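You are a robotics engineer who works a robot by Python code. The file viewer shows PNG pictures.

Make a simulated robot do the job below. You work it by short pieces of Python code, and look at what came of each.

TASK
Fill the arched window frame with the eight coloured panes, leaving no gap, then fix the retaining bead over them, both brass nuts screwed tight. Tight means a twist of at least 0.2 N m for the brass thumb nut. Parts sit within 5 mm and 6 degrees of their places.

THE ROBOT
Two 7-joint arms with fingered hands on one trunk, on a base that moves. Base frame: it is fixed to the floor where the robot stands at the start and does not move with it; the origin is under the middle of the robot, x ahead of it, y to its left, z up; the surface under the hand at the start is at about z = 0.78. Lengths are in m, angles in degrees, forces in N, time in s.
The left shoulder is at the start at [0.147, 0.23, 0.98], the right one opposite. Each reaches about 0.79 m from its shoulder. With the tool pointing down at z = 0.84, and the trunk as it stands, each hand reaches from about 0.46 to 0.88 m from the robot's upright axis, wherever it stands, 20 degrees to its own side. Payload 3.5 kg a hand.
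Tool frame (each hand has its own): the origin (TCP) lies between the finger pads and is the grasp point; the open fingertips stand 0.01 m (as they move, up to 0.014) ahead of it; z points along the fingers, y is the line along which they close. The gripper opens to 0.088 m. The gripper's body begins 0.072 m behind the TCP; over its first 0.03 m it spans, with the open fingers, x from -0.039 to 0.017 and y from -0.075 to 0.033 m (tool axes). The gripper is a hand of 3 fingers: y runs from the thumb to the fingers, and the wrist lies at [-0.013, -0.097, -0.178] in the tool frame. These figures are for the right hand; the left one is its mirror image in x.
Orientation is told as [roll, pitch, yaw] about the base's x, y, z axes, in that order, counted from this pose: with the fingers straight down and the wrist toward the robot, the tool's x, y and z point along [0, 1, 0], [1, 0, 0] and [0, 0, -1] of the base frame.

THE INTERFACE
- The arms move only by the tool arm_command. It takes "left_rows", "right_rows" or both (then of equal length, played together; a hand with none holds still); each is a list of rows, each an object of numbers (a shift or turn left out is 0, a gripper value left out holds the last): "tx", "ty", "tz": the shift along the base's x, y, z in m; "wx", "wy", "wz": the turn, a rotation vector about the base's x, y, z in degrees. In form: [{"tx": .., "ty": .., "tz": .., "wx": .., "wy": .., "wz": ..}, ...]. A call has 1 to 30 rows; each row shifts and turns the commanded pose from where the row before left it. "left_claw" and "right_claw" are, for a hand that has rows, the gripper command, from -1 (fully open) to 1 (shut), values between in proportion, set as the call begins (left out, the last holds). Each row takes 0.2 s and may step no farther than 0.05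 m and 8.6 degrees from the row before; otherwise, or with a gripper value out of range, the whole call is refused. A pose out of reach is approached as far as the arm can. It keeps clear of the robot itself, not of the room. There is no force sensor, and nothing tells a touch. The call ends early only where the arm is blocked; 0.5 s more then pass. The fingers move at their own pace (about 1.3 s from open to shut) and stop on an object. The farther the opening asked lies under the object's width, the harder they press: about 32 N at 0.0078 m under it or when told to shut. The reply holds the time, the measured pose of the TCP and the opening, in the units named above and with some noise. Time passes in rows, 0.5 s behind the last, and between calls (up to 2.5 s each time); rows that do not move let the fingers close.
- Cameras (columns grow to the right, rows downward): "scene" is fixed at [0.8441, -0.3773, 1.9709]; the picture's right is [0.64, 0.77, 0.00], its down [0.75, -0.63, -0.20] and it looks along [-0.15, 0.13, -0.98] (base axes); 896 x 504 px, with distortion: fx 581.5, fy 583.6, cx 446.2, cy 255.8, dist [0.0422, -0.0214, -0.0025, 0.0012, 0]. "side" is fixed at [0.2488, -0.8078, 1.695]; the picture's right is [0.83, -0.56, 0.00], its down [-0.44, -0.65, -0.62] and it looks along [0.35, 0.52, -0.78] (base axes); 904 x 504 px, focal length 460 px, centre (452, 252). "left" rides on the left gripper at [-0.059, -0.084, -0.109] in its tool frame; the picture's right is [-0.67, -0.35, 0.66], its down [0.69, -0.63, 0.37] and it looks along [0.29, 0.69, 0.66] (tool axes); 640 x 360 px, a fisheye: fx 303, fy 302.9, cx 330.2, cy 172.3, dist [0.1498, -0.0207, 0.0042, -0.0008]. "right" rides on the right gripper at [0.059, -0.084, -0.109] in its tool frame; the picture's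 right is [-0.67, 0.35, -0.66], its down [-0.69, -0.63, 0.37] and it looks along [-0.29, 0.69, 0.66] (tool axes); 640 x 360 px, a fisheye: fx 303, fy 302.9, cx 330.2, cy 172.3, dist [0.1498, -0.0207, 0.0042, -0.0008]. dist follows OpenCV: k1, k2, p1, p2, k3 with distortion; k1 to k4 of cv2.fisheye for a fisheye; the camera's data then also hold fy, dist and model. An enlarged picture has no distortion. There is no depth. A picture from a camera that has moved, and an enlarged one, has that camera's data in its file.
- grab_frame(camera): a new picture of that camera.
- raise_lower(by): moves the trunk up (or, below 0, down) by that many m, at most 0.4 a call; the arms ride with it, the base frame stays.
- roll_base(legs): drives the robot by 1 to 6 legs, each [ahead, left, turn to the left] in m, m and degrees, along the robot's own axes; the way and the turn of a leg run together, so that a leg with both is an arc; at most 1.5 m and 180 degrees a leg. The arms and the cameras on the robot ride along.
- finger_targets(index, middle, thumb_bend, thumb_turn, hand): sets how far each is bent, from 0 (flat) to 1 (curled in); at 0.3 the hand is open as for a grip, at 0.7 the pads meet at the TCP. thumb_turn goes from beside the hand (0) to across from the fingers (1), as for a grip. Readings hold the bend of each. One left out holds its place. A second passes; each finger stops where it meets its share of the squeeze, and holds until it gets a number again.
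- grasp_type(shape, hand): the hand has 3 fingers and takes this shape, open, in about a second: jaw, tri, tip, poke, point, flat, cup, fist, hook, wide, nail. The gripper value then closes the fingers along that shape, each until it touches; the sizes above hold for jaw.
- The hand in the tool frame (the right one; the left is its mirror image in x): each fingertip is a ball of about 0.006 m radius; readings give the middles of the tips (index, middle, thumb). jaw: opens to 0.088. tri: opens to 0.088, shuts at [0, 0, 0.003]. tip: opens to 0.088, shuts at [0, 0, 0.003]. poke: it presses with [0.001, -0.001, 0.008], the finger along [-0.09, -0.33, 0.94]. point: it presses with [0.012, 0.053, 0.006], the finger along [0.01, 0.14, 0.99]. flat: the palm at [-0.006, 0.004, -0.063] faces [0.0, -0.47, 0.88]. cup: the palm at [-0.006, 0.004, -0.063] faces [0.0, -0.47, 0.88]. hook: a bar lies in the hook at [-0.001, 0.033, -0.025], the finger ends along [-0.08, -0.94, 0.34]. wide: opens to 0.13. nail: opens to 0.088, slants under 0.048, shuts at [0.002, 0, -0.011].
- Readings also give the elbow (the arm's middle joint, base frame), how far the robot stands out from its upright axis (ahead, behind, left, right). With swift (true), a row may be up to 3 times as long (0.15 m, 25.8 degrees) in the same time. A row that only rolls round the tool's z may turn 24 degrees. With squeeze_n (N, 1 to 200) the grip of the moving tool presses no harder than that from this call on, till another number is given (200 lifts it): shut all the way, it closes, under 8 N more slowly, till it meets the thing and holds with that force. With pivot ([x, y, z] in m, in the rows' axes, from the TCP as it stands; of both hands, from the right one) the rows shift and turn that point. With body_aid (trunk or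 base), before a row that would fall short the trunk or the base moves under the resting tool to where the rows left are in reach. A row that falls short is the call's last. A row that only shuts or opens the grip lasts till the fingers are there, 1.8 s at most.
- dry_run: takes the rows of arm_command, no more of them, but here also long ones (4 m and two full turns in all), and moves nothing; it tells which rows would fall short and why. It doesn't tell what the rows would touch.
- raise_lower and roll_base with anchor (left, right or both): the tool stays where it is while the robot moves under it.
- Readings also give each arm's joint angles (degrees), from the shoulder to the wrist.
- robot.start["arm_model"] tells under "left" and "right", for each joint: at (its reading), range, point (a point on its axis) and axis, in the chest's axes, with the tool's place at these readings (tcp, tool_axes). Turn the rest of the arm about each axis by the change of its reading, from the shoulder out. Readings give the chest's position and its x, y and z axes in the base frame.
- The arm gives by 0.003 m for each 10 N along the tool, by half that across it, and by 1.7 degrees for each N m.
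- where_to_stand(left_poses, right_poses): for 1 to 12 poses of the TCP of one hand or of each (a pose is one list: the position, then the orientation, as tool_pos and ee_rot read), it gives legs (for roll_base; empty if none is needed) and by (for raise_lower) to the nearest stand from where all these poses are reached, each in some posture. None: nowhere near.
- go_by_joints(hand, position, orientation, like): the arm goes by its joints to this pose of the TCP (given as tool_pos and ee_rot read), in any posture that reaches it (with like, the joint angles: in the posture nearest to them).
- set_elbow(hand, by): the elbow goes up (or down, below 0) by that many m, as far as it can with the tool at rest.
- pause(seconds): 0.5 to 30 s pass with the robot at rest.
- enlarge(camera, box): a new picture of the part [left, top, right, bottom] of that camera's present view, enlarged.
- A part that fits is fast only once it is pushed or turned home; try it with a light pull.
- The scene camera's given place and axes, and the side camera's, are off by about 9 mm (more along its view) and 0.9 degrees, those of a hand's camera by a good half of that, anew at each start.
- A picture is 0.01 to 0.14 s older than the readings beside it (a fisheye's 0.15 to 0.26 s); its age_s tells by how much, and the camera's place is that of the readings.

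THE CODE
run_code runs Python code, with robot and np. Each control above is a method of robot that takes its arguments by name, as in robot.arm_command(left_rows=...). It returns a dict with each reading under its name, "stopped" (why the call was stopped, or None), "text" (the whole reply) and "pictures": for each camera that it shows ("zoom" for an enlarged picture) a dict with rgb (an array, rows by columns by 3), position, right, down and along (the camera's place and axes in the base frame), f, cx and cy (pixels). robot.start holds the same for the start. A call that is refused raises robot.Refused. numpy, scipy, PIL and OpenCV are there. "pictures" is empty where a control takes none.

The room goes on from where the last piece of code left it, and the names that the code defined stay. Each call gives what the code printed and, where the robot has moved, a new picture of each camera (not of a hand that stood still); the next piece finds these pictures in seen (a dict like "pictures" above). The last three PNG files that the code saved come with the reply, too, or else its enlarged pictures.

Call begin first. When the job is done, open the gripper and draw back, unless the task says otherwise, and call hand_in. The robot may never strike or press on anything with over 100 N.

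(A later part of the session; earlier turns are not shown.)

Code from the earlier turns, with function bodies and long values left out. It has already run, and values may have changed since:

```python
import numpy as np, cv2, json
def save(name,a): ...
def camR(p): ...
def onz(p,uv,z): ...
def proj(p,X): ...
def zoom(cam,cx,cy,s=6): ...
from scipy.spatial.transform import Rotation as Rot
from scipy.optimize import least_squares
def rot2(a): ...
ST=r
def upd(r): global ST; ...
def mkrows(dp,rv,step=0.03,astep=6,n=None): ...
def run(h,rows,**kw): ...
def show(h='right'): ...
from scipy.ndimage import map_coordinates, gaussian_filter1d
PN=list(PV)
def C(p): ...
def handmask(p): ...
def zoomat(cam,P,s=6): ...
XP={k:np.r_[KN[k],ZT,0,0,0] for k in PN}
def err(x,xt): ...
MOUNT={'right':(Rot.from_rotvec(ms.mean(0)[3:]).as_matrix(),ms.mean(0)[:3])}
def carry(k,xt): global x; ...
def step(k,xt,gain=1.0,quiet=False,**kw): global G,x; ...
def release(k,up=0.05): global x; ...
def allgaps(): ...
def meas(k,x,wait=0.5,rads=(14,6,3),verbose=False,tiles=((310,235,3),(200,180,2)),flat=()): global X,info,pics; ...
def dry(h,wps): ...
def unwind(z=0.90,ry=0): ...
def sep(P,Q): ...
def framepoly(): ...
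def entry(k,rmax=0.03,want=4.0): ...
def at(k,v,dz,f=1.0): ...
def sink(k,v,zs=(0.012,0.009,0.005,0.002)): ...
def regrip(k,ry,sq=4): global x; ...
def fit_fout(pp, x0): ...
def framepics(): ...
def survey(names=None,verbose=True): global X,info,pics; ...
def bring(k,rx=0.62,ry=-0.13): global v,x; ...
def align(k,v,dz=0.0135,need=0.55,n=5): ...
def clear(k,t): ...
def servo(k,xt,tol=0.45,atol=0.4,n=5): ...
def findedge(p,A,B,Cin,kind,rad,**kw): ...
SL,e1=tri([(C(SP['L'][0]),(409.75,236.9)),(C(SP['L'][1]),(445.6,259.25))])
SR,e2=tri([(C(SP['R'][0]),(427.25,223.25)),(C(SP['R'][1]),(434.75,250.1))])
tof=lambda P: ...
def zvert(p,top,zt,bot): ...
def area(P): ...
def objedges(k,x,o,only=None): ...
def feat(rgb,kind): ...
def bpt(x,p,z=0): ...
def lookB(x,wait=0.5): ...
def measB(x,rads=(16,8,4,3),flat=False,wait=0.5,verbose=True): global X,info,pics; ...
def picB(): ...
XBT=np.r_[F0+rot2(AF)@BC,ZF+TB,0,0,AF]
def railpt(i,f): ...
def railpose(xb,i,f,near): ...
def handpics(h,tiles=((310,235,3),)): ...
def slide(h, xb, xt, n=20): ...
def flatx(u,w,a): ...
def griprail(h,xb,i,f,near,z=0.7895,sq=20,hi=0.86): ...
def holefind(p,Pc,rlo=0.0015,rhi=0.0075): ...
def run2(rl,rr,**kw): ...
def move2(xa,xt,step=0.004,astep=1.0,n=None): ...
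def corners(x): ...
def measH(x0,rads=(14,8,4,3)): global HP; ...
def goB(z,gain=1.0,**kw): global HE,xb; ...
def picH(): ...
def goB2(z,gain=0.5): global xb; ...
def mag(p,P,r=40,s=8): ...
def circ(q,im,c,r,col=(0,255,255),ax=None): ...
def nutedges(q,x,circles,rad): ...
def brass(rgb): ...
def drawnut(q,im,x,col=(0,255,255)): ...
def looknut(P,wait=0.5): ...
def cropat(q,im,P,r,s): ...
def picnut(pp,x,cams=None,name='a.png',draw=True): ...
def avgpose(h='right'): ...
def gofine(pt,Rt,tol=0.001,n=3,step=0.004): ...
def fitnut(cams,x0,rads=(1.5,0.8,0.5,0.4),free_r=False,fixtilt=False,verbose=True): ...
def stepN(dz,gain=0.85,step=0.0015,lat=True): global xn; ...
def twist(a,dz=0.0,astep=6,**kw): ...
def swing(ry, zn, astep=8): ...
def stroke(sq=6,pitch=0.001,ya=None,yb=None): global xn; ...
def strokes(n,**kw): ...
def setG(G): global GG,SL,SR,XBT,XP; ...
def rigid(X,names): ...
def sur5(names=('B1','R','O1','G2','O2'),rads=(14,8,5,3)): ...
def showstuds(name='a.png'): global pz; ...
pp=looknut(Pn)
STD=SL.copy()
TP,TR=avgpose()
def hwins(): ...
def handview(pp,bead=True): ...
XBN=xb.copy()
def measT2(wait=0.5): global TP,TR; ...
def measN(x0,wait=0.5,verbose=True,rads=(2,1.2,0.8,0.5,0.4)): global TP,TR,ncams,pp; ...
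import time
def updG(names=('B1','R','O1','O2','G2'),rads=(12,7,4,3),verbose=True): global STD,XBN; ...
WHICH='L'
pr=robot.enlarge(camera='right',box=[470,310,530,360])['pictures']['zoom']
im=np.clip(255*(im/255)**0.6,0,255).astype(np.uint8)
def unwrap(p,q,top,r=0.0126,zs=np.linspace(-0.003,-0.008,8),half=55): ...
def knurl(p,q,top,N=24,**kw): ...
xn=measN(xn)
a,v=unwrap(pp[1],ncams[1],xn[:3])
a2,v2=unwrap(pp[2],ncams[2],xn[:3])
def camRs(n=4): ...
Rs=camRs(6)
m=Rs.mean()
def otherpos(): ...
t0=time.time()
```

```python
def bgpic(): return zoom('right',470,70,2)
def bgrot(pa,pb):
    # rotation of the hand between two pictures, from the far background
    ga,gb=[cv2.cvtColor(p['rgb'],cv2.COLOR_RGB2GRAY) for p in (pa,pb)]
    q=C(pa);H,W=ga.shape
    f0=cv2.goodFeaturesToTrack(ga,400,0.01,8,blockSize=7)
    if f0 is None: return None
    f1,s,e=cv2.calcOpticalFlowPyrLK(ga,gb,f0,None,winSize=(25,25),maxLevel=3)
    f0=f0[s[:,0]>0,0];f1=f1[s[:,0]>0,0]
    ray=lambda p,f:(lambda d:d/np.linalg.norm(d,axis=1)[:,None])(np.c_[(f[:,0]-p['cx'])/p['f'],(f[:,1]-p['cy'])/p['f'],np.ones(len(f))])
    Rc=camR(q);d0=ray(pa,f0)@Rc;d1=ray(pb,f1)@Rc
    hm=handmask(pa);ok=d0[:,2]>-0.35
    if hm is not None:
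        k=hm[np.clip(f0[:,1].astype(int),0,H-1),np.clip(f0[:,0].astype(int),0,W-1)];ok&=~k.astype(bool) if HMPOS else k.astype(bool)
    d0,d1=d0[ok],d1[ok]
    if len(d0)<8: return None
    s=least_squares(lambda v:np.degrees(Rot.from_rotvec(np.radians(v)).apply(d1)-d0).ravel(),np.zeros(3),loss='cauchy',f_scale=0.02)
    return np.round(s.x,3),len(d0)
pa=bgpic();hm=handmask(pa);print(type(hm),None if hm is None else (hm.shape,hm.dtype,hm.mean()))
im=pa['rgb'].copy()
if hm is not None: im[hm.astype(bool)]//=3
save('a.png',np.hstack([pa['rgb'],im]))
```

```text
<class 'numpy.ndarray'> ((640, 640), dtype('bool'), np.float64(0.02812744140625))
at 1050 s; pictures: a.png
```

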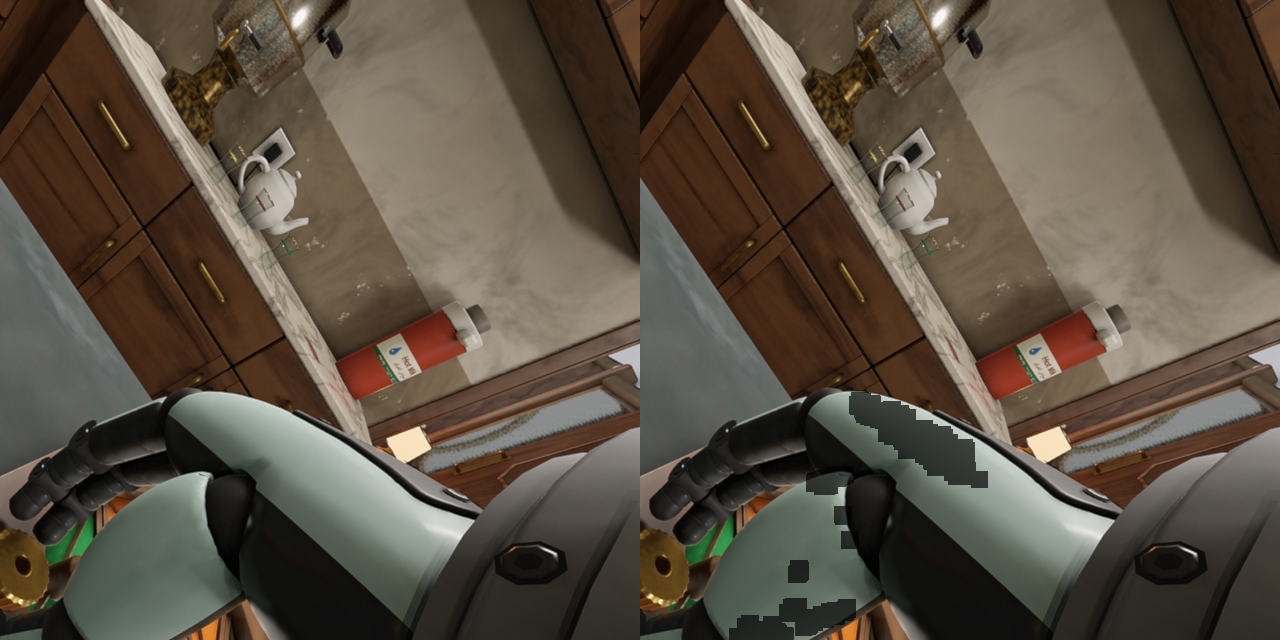

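```python
def bgrot(pa,pb):
    ga,gb=[cv2.cvtColor(p['rgb'],cv2.COLOR_RGB2GRAY) for p in (pa,pb)]
    q=C(pa);mk=np.zeros_like(ga);mk[15:350,120:625]=255
    f0=cv2.goodFeaturesToTrack(ga,400,0.01,8,blockSize=7,mask=mk)
    f1,s,e=cv2.calcOpticalFlowPyrLK(ga,gb,f0,None,winSize=(25,25),maxLevel=3)
    f0=f0[s[:,0]>0,0];f1=f1[s[:,0]>0,0]
    ray=lambda p,f:(lambda d:d/np.linalg.norm(d,axis=1)[:,None])(np.c_[(f[:,0]-p['cx'])/p['f'],(f[:,1]-p['cy'])/p['f'],np.ones(len(f))])
    Rc=camR(q);d0=ray(pa,f0)@Rc;d1=ray(pb,f1)@Rc
    s=least_squares(lambda v:np.degrees(Rot.from_rotvec(np.radians(v)).apply(d1)-d0).ravel(),np.zeros(3),loss='cauchy',f_scale=0.02)
    return np.round(s.x,3),len(d0)
def nutz():
    # height of the nut's top from the side camera alone, on the stud's axis
    p=zoomat('side',STD);q=C(p)
    x,cnt=fitnut([q],np.r_[STD[:2],xn[2],0,0,0],rads=(1.0,0.6,0.4),fixtilt=True,verbose=False)
    d=x[:3]-q['position'];t=((STD[:2]-q['position'][:2])@d[:2])/(d[:2]@d[:2]);P=q['position']+t*d
    return P,knurl(p,q,np.r_[STD[:2],P[2]]),p
def release():
    # open the fingers and read how far the wrist springs back
    measT2();Pa,Ra=TP.copy(),TR.copy();pa=bgpic();ta=ST['right_fingertips'];ra=avgpose()[1];qa=np.array(ST['right_joint angles'])
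    run('right',[dict(tx=0)]*2,right_claw=0.12)
    measT2();pb=bgpic();rb=avgpose()[1]
    sb=bgrot(pa,pb)
    print('  spring-back: bg',sb,'frame view',np.round(Rot.from_matrix(TR@Ra.T).as_rotvec(degrees=True),2),'read',np.round(Rot.from_matrix(rb@ra.T).as_rotvec(degrees=True),2),'dp',np.round((TP-Pa)*1000,2),'tips',np.round(np.array(ta)*1000,0).tolist())
    return sb[0][2]
def segstroke(sq,ya,yb,seg=15,lim=0.005,astep=5):
    global xn
    e=swing(ya,xn[2]);P0=otherpos()
    run('right',[dict(tx=0)]*3,right_claw=1,squeeze_n=sq)
    c=STD[:2]-TP[:2];done=0;n=int(round((ya-yb)/seg));dq=[]
    for i in range(n):
        d=c-rot2(-seg)@c;c=rot2(-seg)@c
        run('right',mkrows(np.r_[d,-0.001*seg/360],[0,0,-seg],0.01,astep));done+=seg
        v=(STD[:2]-P0)/np.linalg.norm(STD[:2]-P0);dP=otherpos()-P0;dq.append(round(float(np.linalg.norm(dP)*1000),1))
        if np.linalg.norm(dP)>lim:break
    print('centred',np.round(e*1000,1),'turned',done,'other nut moved',dq)
    if max(dq)>1.0: updG(rads=(20,12,7,4,3))
    sb=release();updG()
    P,k,p=nutz();xn[:3]=np.r_[STD[:2],P[2]]
    print('  nut',np.round((P-STD)*1000,2),'knurl',np.round(k,2))
    return sb
P,k,p=nutz();print((P-STD)*1000,k)
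t0=time.time();segstroke(6,70,-20,seg=22.5);print(time.time()-t0)
```

```text
[ 0.1266 -0.0872  4.9177] (np.float64(5.551601915601428), np.float64(0.08427877471805081))
centred [ 0.8 -0.8 -0.1] turned 90.0 other nut moved [0.0, 0.0, 0.0, 0.1]
  spring-back: bg (array([0.089, 0.105, 0.11 ]), 174) frame view [0.23 0.11 0.04] read [ 0.08 -0.    0.03] dp [1.15 2.14 1.34] tips [[7.0, 14.0, 2.0], [-7.0, 13.0, 3.0], [-1.0, -18.0, 4.0]]
G [-0.68 -2.1  -1.8 ] stud moved [0.56 0.01] res 0.13
  nut [ 0.19 -0.13  4.75] knurl [-2.87  0.08]
87.25237250328064
at 1064 s; pictures: scene, right, side, 2660_zoom.png, 2661_zoom.png, 2662_zoom.png
```

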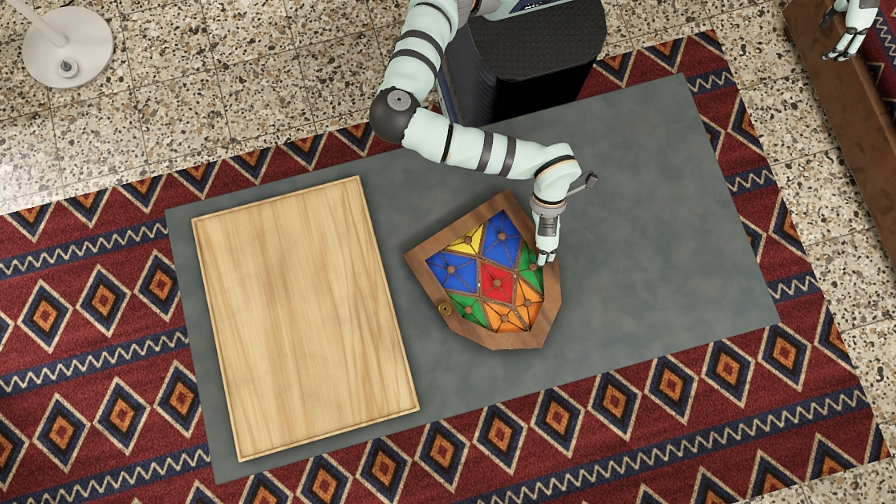

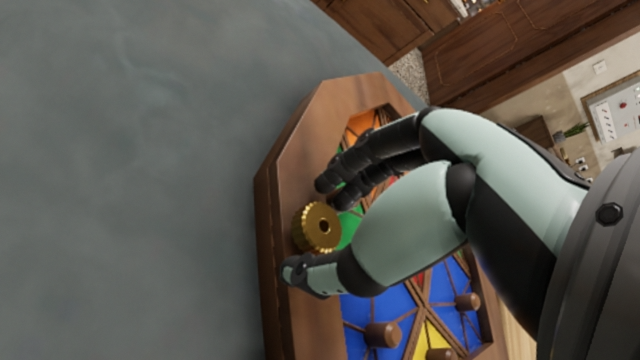

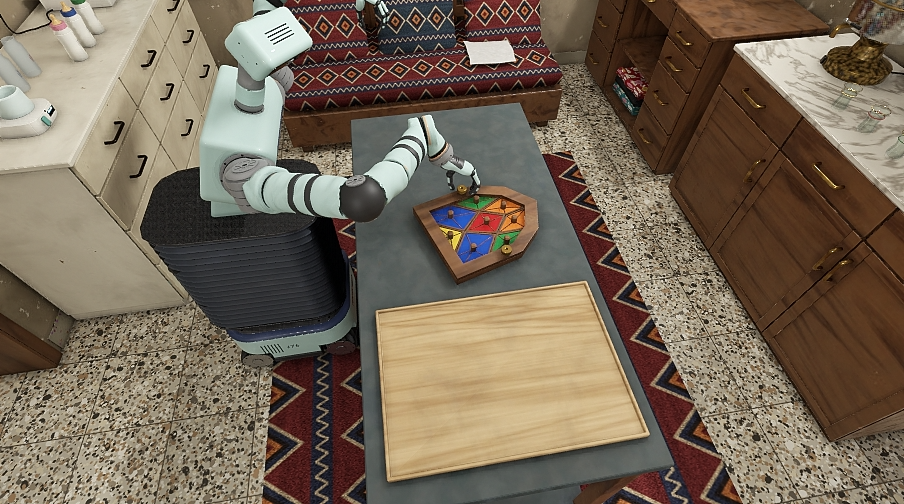

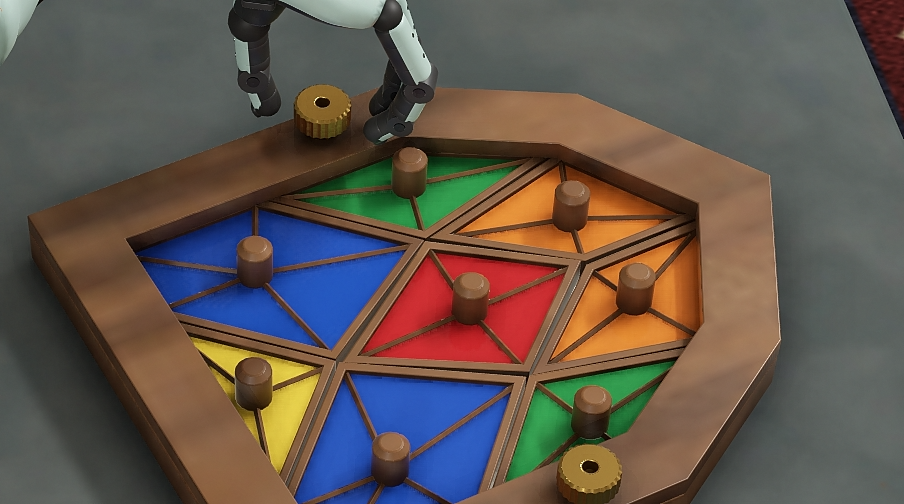

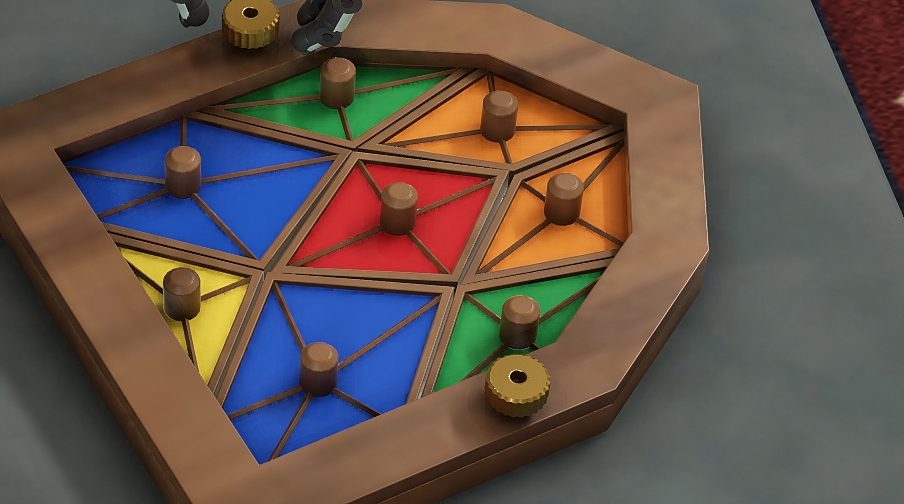

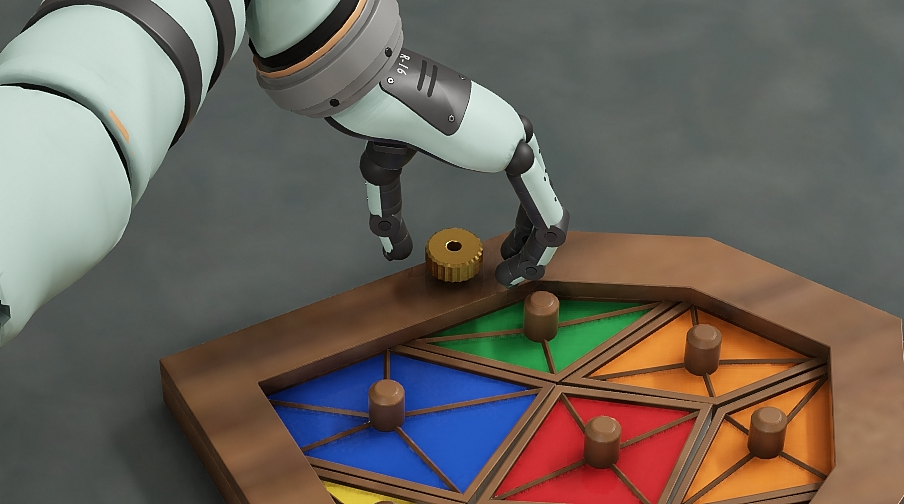

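```python
pa=bgpic();measT2();Pa=TP.copy()
for i in range(3):
    run('right',[dict(tx=0)]*2,right_claw=(0.0,0.12)[i%2]);measT2();pb=bgpic();print('zero rows',bgrot(pa,pb),np.round((TP-Pa)*1000,2));pa=pb;Pa=TP.copy()
print(ST['right_bend'])
for i in range(2):
    measT2(1.0);pb=bgpic();print('pause',bgrot(pa,pb),np.round((TP-Pa)*1000,2));pa=pb;Pa=TP.copy()
save('a.png',pb['rgb'][::4,::4])
```

```text
zero rows (array([-0.   ,  0.001, -0.003]), 170) [0.18 0.25 0.1 ]
zero rows (array([-0.001, -0.002,  0.001]), 174) [-0.09 -0.11 -0.03]
zero rows (array([ 0.001, -0.001,  0.002]), 172) [0.01 0.02 0.01]
[0.5, 0.5, 0.51, 1.0]
pause (array([ 0.   , -0.003,  0.002]), 175) [0.07 0.07 0.02]
pause (array([-0.   ,  0.005, -0.004]), 177) [-0.07 -0.08 -0.02]
at 1070 s; pictures: scene, right, side, a.png
```

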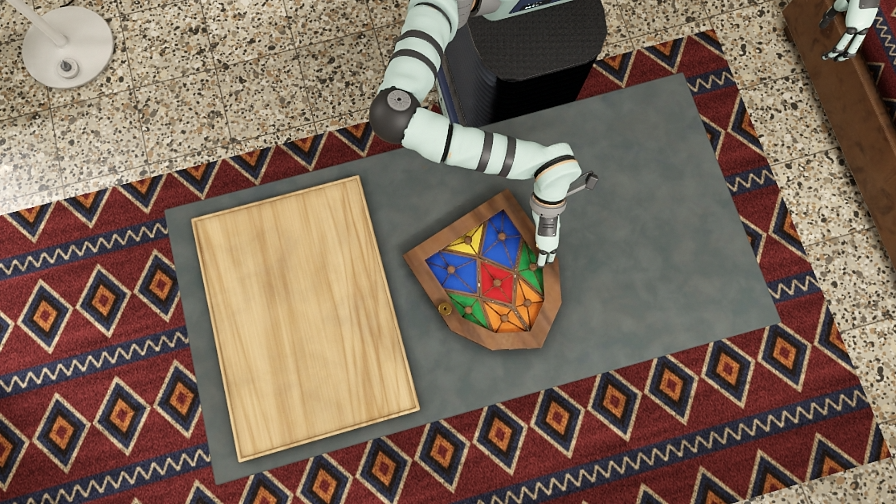

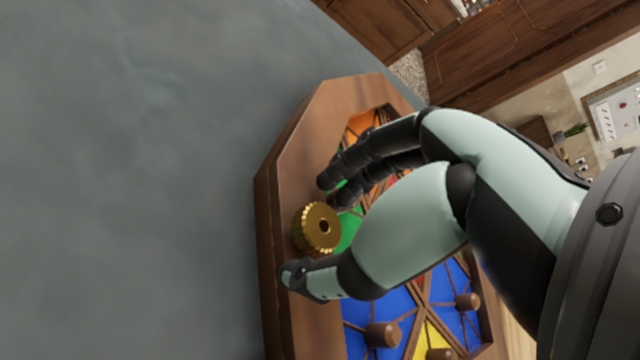

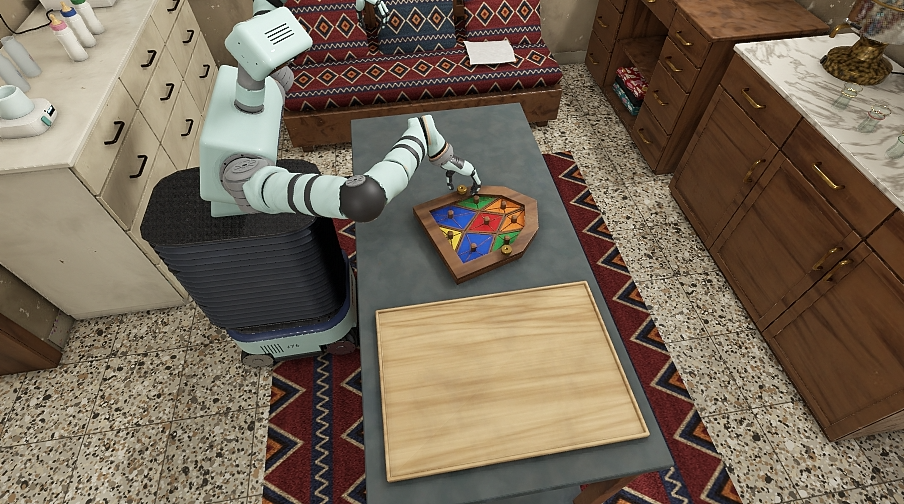

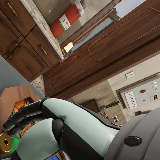

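```python
for i in range(2):
    sb=segstroke(6,70,-50,seg=20,astep=6.7)
    if sb<-0.15:break
P,k,p=nutz();save('a.png',p['rgb'][150:360,340:570])
```

```text
centred [ 0.7 -0.5 -0.7] turned 120 other nut moved [0.0, 0.0, 0.0, 0.0, 0.0, 0.0]
  spring-back: bg (array([0.008, 0.044, 0.039]), 249) frame view [-0.06  0.09 -0.08] read [-0.11 -0.03 -0.07] dp [ 1.24 -0.36 -0.51] tips [[7.0, 12.0, 4.0], [-8.0, 12.0, 3.0], [-0.0, -19.0, 2.0]]
G [-0.68 -2.1  -1.8 ] stud moved [0.01 0.  ] res 0.13
  nut [ 0.25 -0.17  4.5 ] knurl [-2.94  0.02]
centred [-0.2  0.1  0.5] turned 120 other nut moved [0.0, 0.0, 0.0, 0.0, 0.0, 0.0]
  spring-back: bg (array([ 0.014, -0.004, -0.007]), 269) frame view [ 0.02  0.04 -0.08] read [ 0.03 -0.01 -0.03] dp [0.65 0.23 0.35] tips [[8.0, 14.0, 3.0], [-7.0, 13.0, 4.0], [0.0, -19.0, 3.0]]
G [-0.68 -2.1  -1.81] stud moved [ 0. -0.] res 0.13
  nut [ 0.19 -0.13  4.19] knurl [4.53 0.09]
at 1099 s; pictures: scene, right, side, a.png
```

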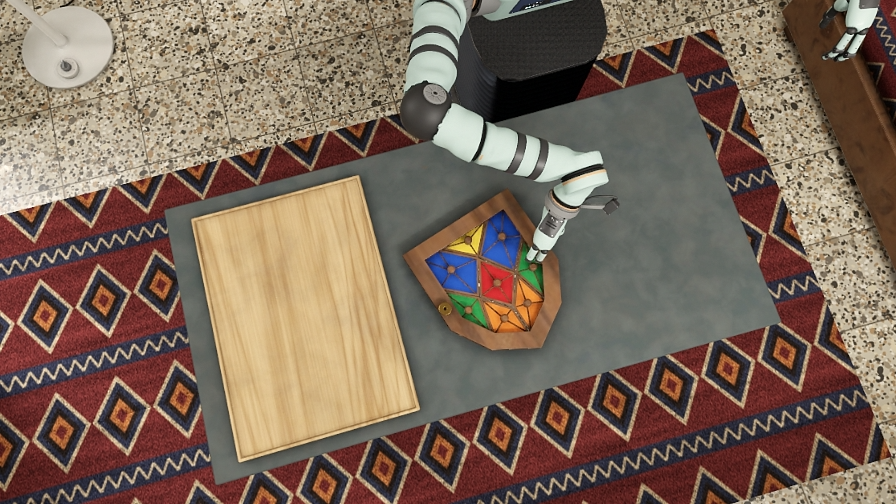

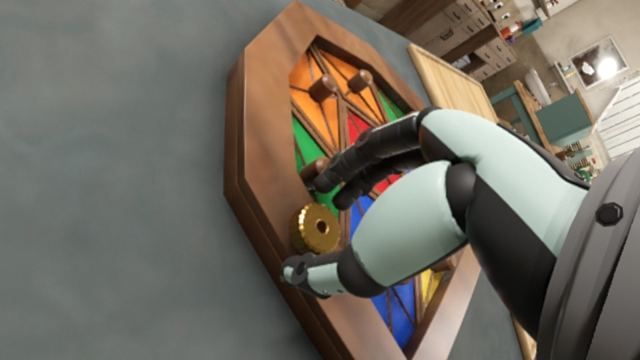

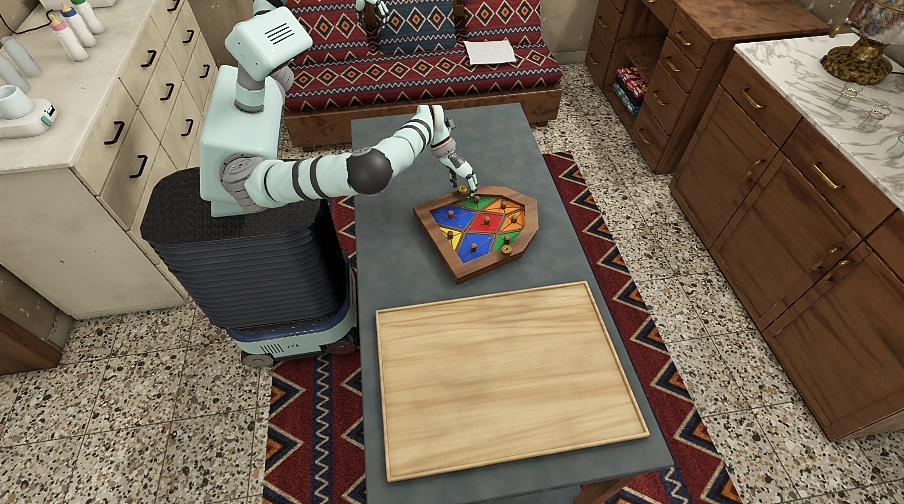

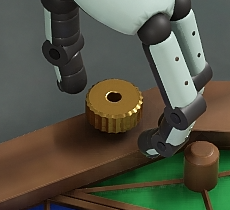

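```python
for i in range(3):
    z0=xn[2];sb=segstroke(6,70,-50,seg=20,astep=6.7)
    if sb<-0.15 or z0-xn[2]<0.00015:break
P,k,p=nutz();save('a.png',p['rgb'][150:360,340:570])
```

```text
centred [0.  0.  0.1] turned 120 other nut moved [0.0, 0.0, 0.0, 0.0, 0.0, 0.0]
  spring-back: bg (array([ 0.016,  0.098, -0.065]), 248) frame view [ 0.03  0.08 -0.08] read [ 0.02  0.03 -0.07] dp [-1.18 -0.29 -0.06] tips [[8.0, 12.0, 5.0], [-8.0, 14.0, 3.0], [-1.0, -18.0, 2.0]]
G [-0.68 -2.1  -1.8 ] stud moved [-0. -0.] res 0.13
  nut [ 0.18 -0.13  4.17] knurl [-4.83  0.08]
at 1114 s; pictures: scene, side, a.png
```

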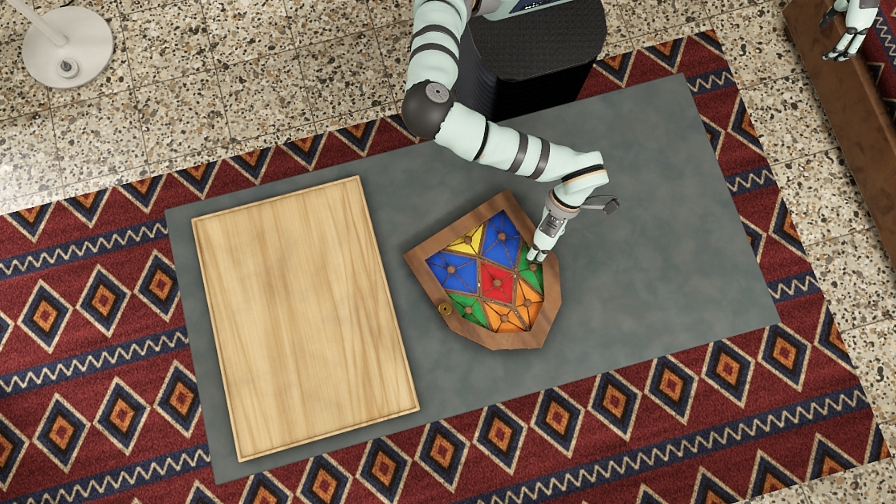

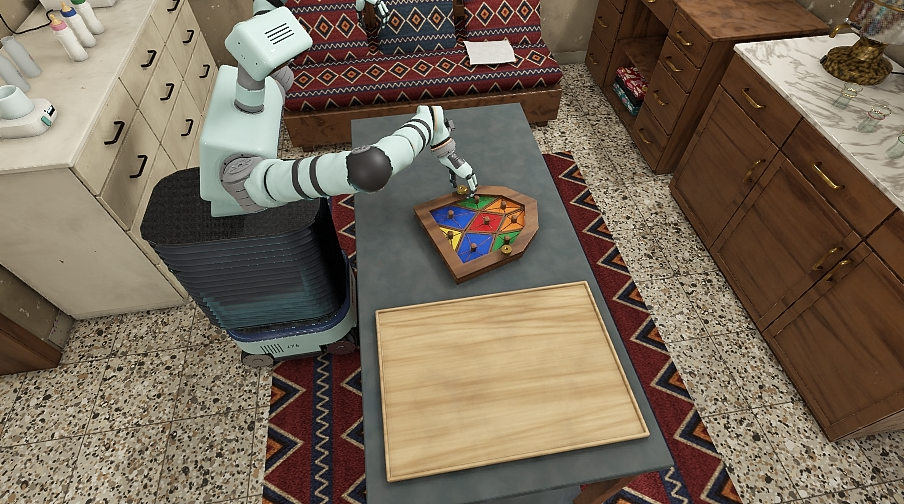

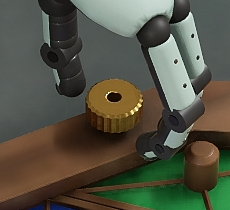

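```python
def finestroke(sq,ya,n,seg=5,lim=0.004,stop=None):
    global xn,strip
    e=swing(ya,xn[2]);P0=otherpos();strip=[]
    def kn():
        p=zoomat('side',STD);q=C(p);strip.append(p['rgb'][200:305,395:510]);return knurl(p,q,np.r_[STD[:2],xn[2]],half=45)
    k0=kn()
    run('right',[dict(tx=0)]*3,right_claw=1,squeeze_n=sq);k=kn();print('centred',np.round(e*1000,1),'knurl open/closed',np.round(k0,2),np.round(k,2))
    c=STD[:2]-TP[:2];tot=0
    for i in range(n):
        d=c-rot2(-seg)@c;c=rot2(-seg)@c
        run('right',mkrows(np.r_[d,0],[0,0,-seg],0.01,2.5))
        k1=kn();dk=(k1[0]-k[0]+10)%15-10;k=k1;tot+=dk;dP=np.linalg.norm(otherpos()-P0)
        print('  hand',-seg*(i+1),'nut',round(tot,1),'(%.1f, amp %.2f)'%(dk,k[1]),'other nut',round(dP*1000,1),np.round(np.array(ST['right_fingertips'])[:,:2].ravel()*1000).tolist())
        if dP>lim:break
    if dP>0.001: updG(rads=(20,12,7,4,3))
    sb=release();k1=kn();print('  knurl after release',round((k1[0]-k[0]+7.5)%15-7.5,1));updG()
    P,k,p=nutz();xn[:3]=np.r_[STD[:2],P[2]];print('  nut',np.round((P-STD)*1000,2))
    im=np.hstack(strip);W=115*6
    im=np.pad(im,((0,0),(0,-im.shape[1]%W),(0,0)));save('a.png',cv2.resize(np.vstack([im[:,i:i+W] for i in range(0,im.shape[1],W)]),None,fx=2,fy=2,interpolation=cv2.INTER_CUBIC))
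    return sb
finestroke(6,15,7)
```

```text
centred [0.3 0.  0.6] knurl open/closed [-4.59  0.08] [-4.68  0.1 ]
  hand -5 nut -0.0 (-0.0, amp 0.09) other nut 0.0 [7.0, 12.0, -7.0, 15.0, -1.0, -17.0]
  hand -10 nut -0.4 (-0.4, amp 0.10) other nut 0.0 [9.0, 12.0, -7.0, 15.0, -1.0, -17.0]
  hand -15 nut -0.7 (-0.3, amp 0.09) other nut 0.0 [8.0, 14.0, -7.0, 15.0, -1.0, -17.0]
  hand -20 nut -0.7 (0.0, amp 0.08) other nut 0.0 [9.0, 14.0, -7.0, 13.0, 0.0, -16.0]
  hand -25 nut -1.7 (-1.0, amp 0.02) other nut 0.0 [7.0, 13.0, -7.0, 13.0, -2.0, -17.0]
  hand -30 nut -2.9 (-1.2, amp 0.01) other nut 0.0 [7.0, 13.0, -7.0, 13.0, -2.0, -18.0]
  hand -35 nut -0.8 (2.1, amp 0.05) other nut 0.0 [7.0, 13.0, -7.0, 13.0, -3.0, -16.0]
  spring-back: bg (array([ 0.046,  0.009, -0.14 ]), 169) frame view [ 0.11  0.04 -0.24] read [ 0.11  0.03 -0.3 ] dp [1.52 2.01 0.65] tips [[7.0, 13.0, 4.0], [-7.0, 13.0, 4.0], [-3.0, -16.0, 3.0]]
  knurl after release 0.4
G [-0.67 -2.11 -1.81] stud moved [ 0.02 -0.  ] res 0.12
  nut [ 0.16 -0.11  4.16]
at 1127 s; pictures: scene, right, side, a.png
```

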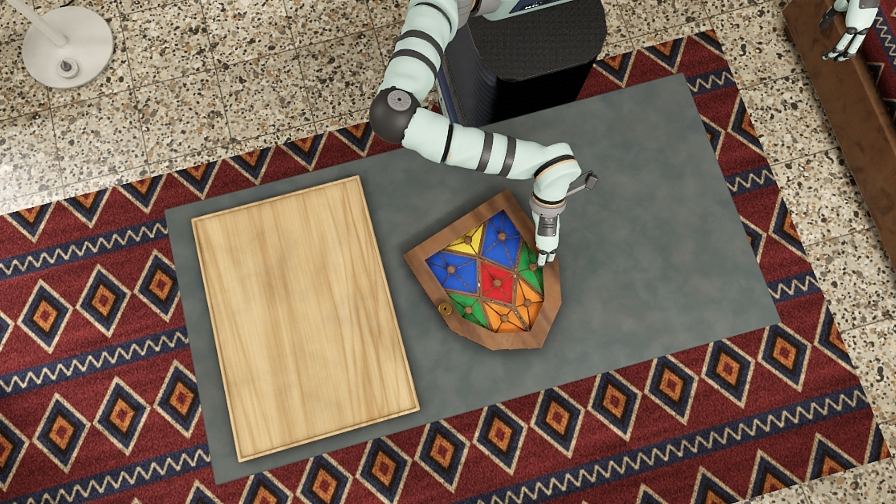

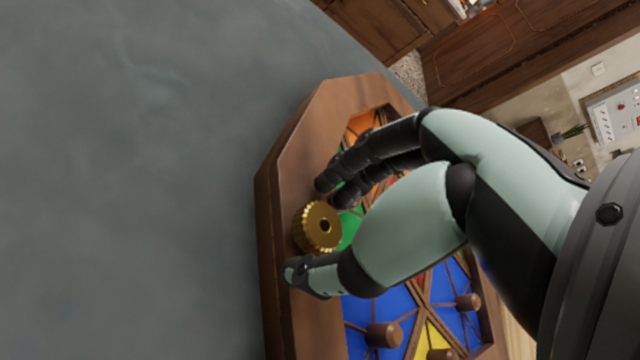

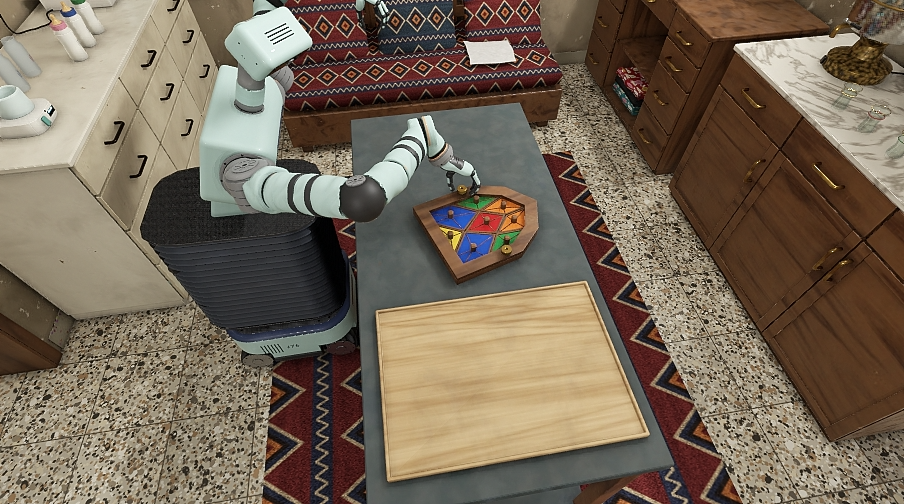

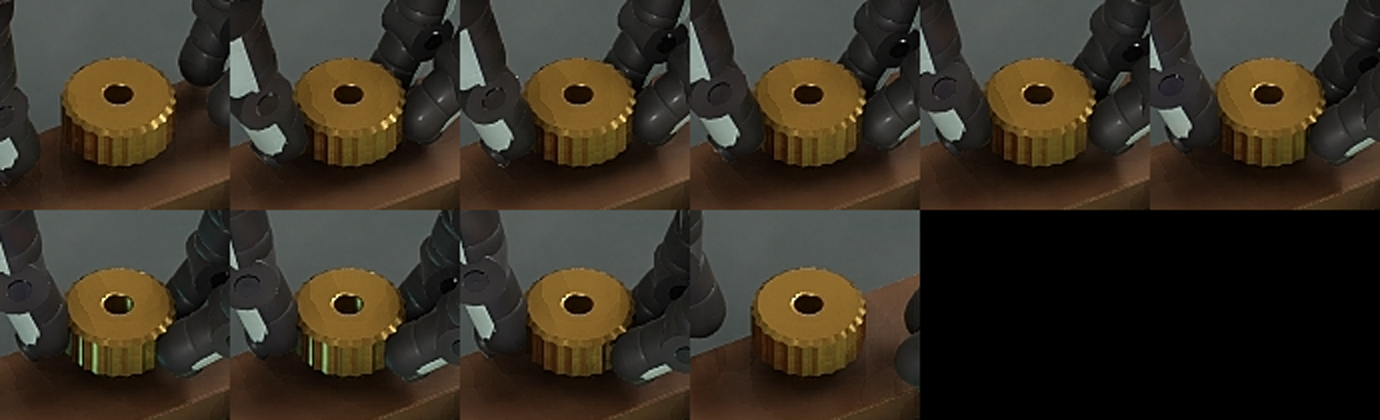

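```python
finestroke(16,20,7,seg=4)
```

```text
centred [ 0.9 -0.   0.4] knurl open/closed [-5.39  0.03] [-5.75  0.04]
  hand -4 nut 0.4 (0.4, amp 0.10) other nut 0.0 [8.0, 12.0, -8.0, 15.0, -1.0, -17.0]
  hand -8 nut -0.6 (-1.0, amp 0.04) other nut 0.0 [8.0, 12.0, -8.0, 15.0, -1.0, -17.0]
  hand -12 nut -0.2 (0.4, amp 0.10) other nut 0.0 [8.0, 12.0, -8.0, 15.0, -3.0, -15.0]
  hand -16 nut -2.1 (-1.9, amp 0.10) other nut 0.0 [8.0, 12.0, -8.0, 16.0, -2.0, -14.0]
  hand -20 nut -5.1 (-2.9, amp 0.10) other nut 0.0 [8.0, 12.0, -7.0, 16.0, -1.0, -16.0]
  hand -24 nut -11.0 (-6.0, amp 0.01) other nut 0.0 [8.0, 11.0, -7.0, 15.0, 0.0, -15.0]
  hand -28 nut -12.9 (-1.9, amp 0.09) other nut 0.0 [8.0, 11.0, -7.0, 15.0, 0.0, -15.0]
  spring-back: bg (array([ 0.035,  0.092, -0.35 ]), 175) frame view [ 0.16 -0.05 -0.37] read [ 0.01  0.07 -0.41] dp [-0.89 -1.96 -0.18] tips [[8.0, 11.0, 4.0], [-7.0, 15.0, 4.0], [0.0, -15.0, 2.0]]
  knurl after release 0.6
G [-0.68 -2.12 -1.81] stud moved [-0.01 -0.01] res 0.12
  nut [ 0.13 -0.09  4.12]
at 1140 s; pictures: scene, right, side, a.png
```

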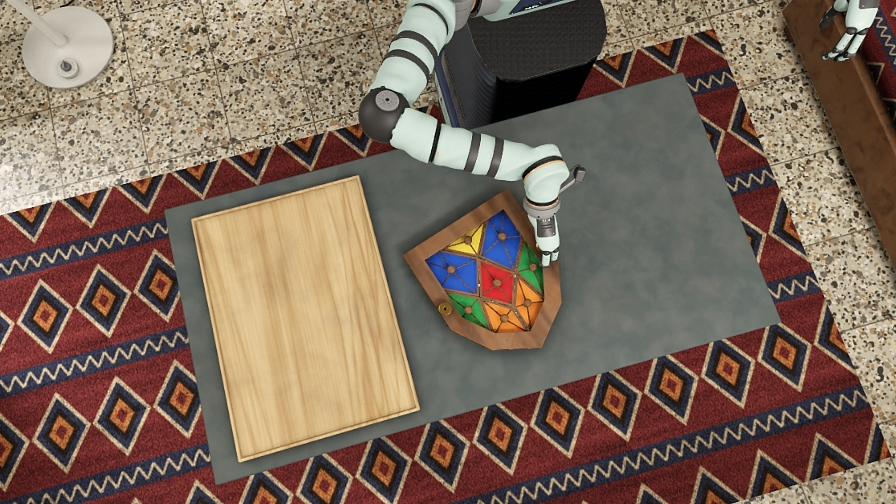

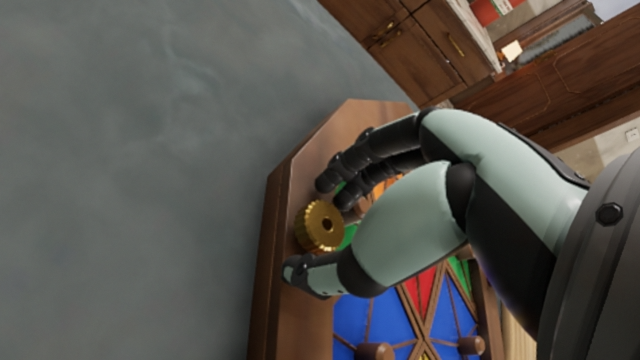

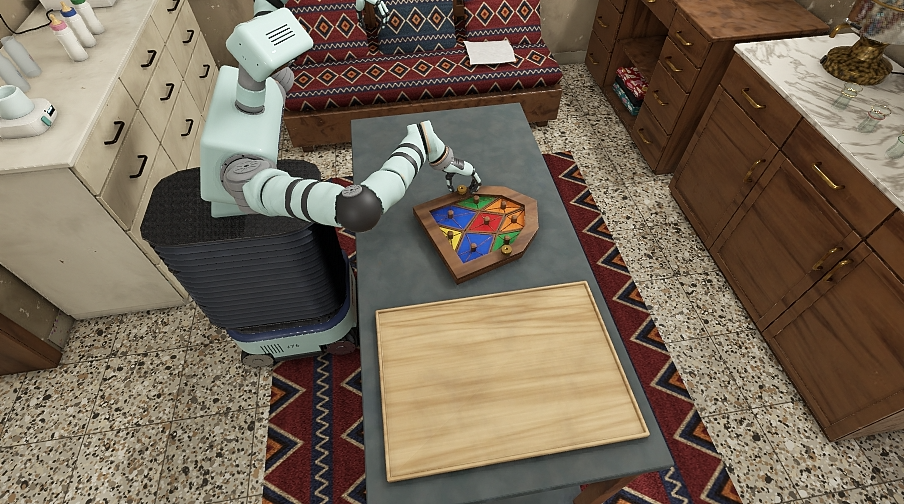

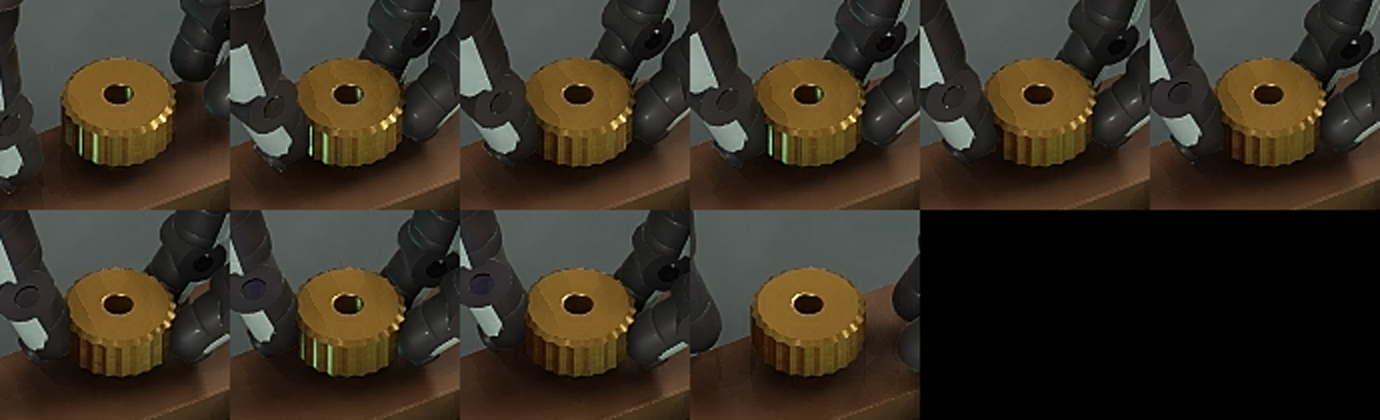

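```python
finestroke(25,20,8,seg=4)
```

```text
centred [0.5 0.1 0.1] knurl open/closed [-3.63  0.03] [-3.24  0.07]
  hand -4 nut -0.1 (-0.1, amp 0.09) other nut 0.0 [8.0, 14.0, -7.0, 14.0, -2.0, -15.0]
  hand -8 nut -1.0 (-0.9, amp 0.03) other nut 0.1 [8.0, 14.0, -8.0, 14.0, -3.0, -15.0]
  hand -12 nut -3.1 (-2.1, amp 0.03) other nut 0.0 [8.0, 14.0, -8.0, 14.0, -3.0, -15.0]
  hand -16 nut -5.5 (-2.4, amp 0.01) other nut 1.3 [5.0, 6.0, -7.0, 7.0, 11.0, 2.0]
  hand -20 nut -3.8 (1.6, amp 0.04) other nut 1.7 [8.0, -2.0, -8.0, 2.0, 3.0, 15.0]
  hand -24 nut -6.4 (-2.6, amp 0.04) other nut 1.7 [8.0, -2.0, -9.0, 0.0, 2.0, 15.0]
  hand -28 nut -8.4 (-2.0, amp 0.06) other nut 1.8 [6.0, -1.0, -7.0, 0.0, 2.0, 15.0]
  hand -32 nut -15.0 (-6.6, amp 0.07) other nut 2.1 [8.0, -3.0, -8.0, -0.0, 4.0, 16.0]
G [-8.94  0.69  1.27] stud moved [-14.63   2.11] res 0.79
  spring-back: bg (array([0.104, 0.17 , 0.084]), 160) frame view [ 0.1   0.04 -0.19] read [ 0.15  0.22 -0.  ] dp [ 0.29  4.35 -0.75] tips [[8.0, -3.0, 0.0], [-8.0, -0.0, 1.0], [2.0, 16.0, -8.0]]
  knurl after release -1.8
G [-10.86  -0.     1.87] stud moved [-3.16 -0.87] res 1.09
  nut [-1.26  0.84  3.47]
at 1155 s; pictures: scene, right, side, a.png
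```

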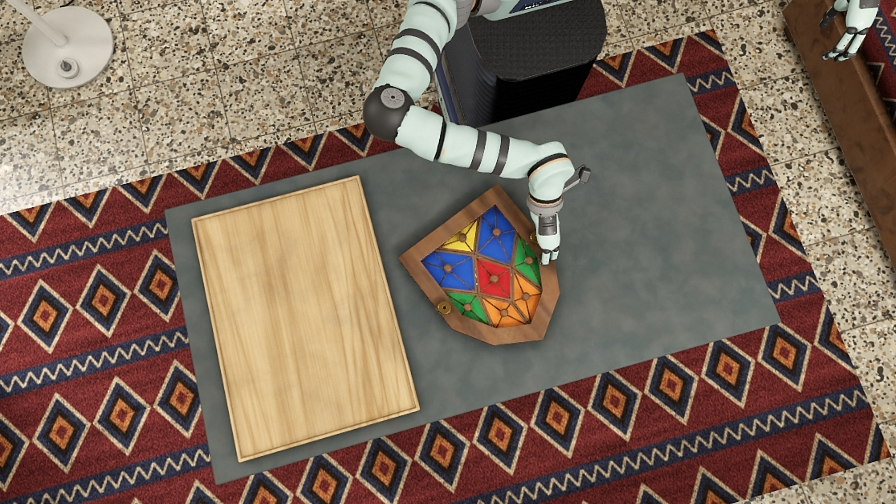

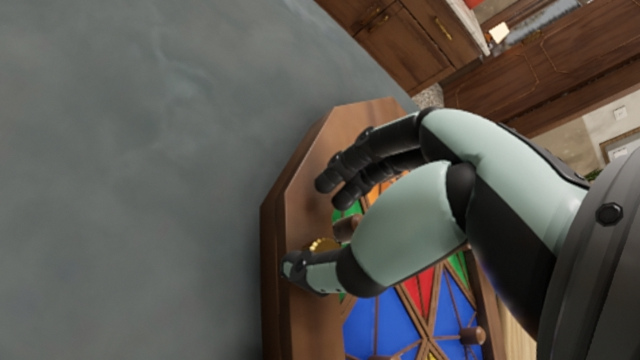

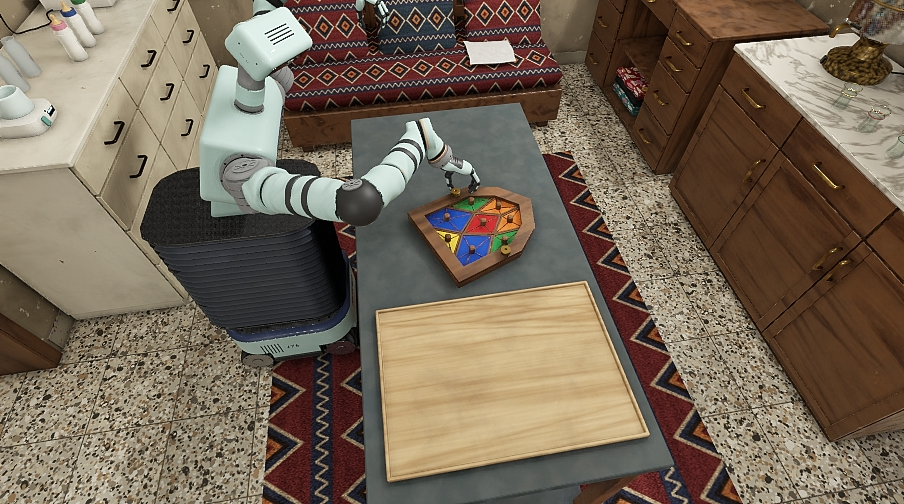

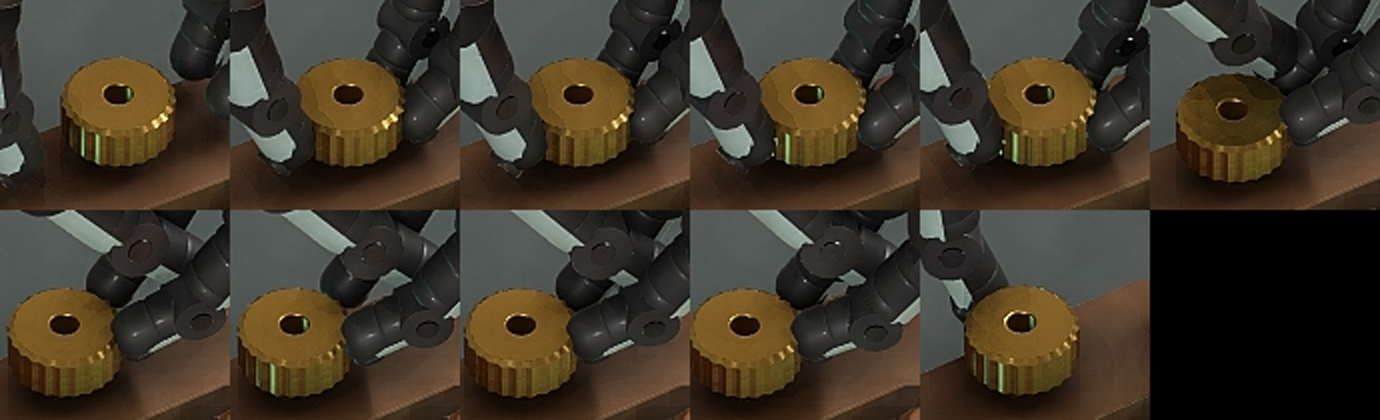

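```python
run('right',mkrows([0,0,0.03],[0,0,0],0.004))
run('right',mkrows([0,0,0.05],[0,0,0],0.015),right_claw=0.12)
show('right')
upd(robot.pause(seconds=0.5))
updG(rads=(20,12,7,4,3));updG()
X5,inf=sur5(list(PN),rads=(5,3))
for d in PN: print(d,err(X5[d],XP[d]),inf['n'][d])
xb=measB(XBN,rads=(8,4,3));print(err(xb,XBN),err(xb,XBT))
xn=np.r_[STD+[0,0,0.0041],0,0,0]
P,k,p=nutz();print((P-STD)*1000,k)
showstuds()
```

```text
right [0.7655, -0.0679, 0.9051] [-0.3, -0.1, -36.1] w 0.0385 q [126.1, 67.6, -86.1, 102.9, 102.8, -94.6, 105.7] el [0.4485, -0.1794, 1.0716] base [0.2628, 0.3411, -24.1] t 1158.3
G [-10.52  -1.05   1.7 ] stud moved [ 0.7  -0.99] res 1.1
G [-10.55  -1.06   1.69] stud moved [-0.01 -0.01] res 1.09
Y [ 0.6   0.4  -0.   -0.    0.    0.36] {'scene': (7, 7), 'side': (4, 4)}
B1 [ 0.97 -0.06 -0.   -0.   -0.    0.37] {'scene': (9, 10), 'side': (8, 8)}
R [ 0.04 -0.28 -0.   -0.    0.   -0.32] {'scene': (14, 14), 'side': (4, 8)}
B2 [ 0.31  0.13 -0.   -0.   -0.    0.38] {'scene': (10, 12), 'side': (6, 6)}
O1 [-0.55  0.04 -0.   -0.    0.    0.5 ] {'scene': (13, 13), 'side': (8, 8)}
G1 [ 0.05  0.98 -0.   -0.    0.    0.54] {'scene': (6, 6), 'side': (4, 4)}
G2 [ 0.14 -0.01  0.   -0.    0.   -0.01] {'scene': (10, 13), 'side': (8, 8)}
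O2 [-0.28  1.09  0.    0.   -0.   -0.17] {'scene': (9, 9), 'side': (6, 6)}
fit BD [ 728.7  -184.94  807.54] [  0.22   0.03 -92.32] sig [0.03 0.03 0.08 0.04 0.04 0.02] {'scene': (36, 48), 'side': (21, 25)}
[-0.63  0.13  0.09 -0.05 -0.02  0.46] [-1.    0.04  0.94  0.22  0.03  0.61]
[-1.2507  0.8298  3.4014] (np.float64(4.5399184895195175), np.float64(0.07574406979979184))
at 1159 s; pictures: scene, right, side, a.png
```

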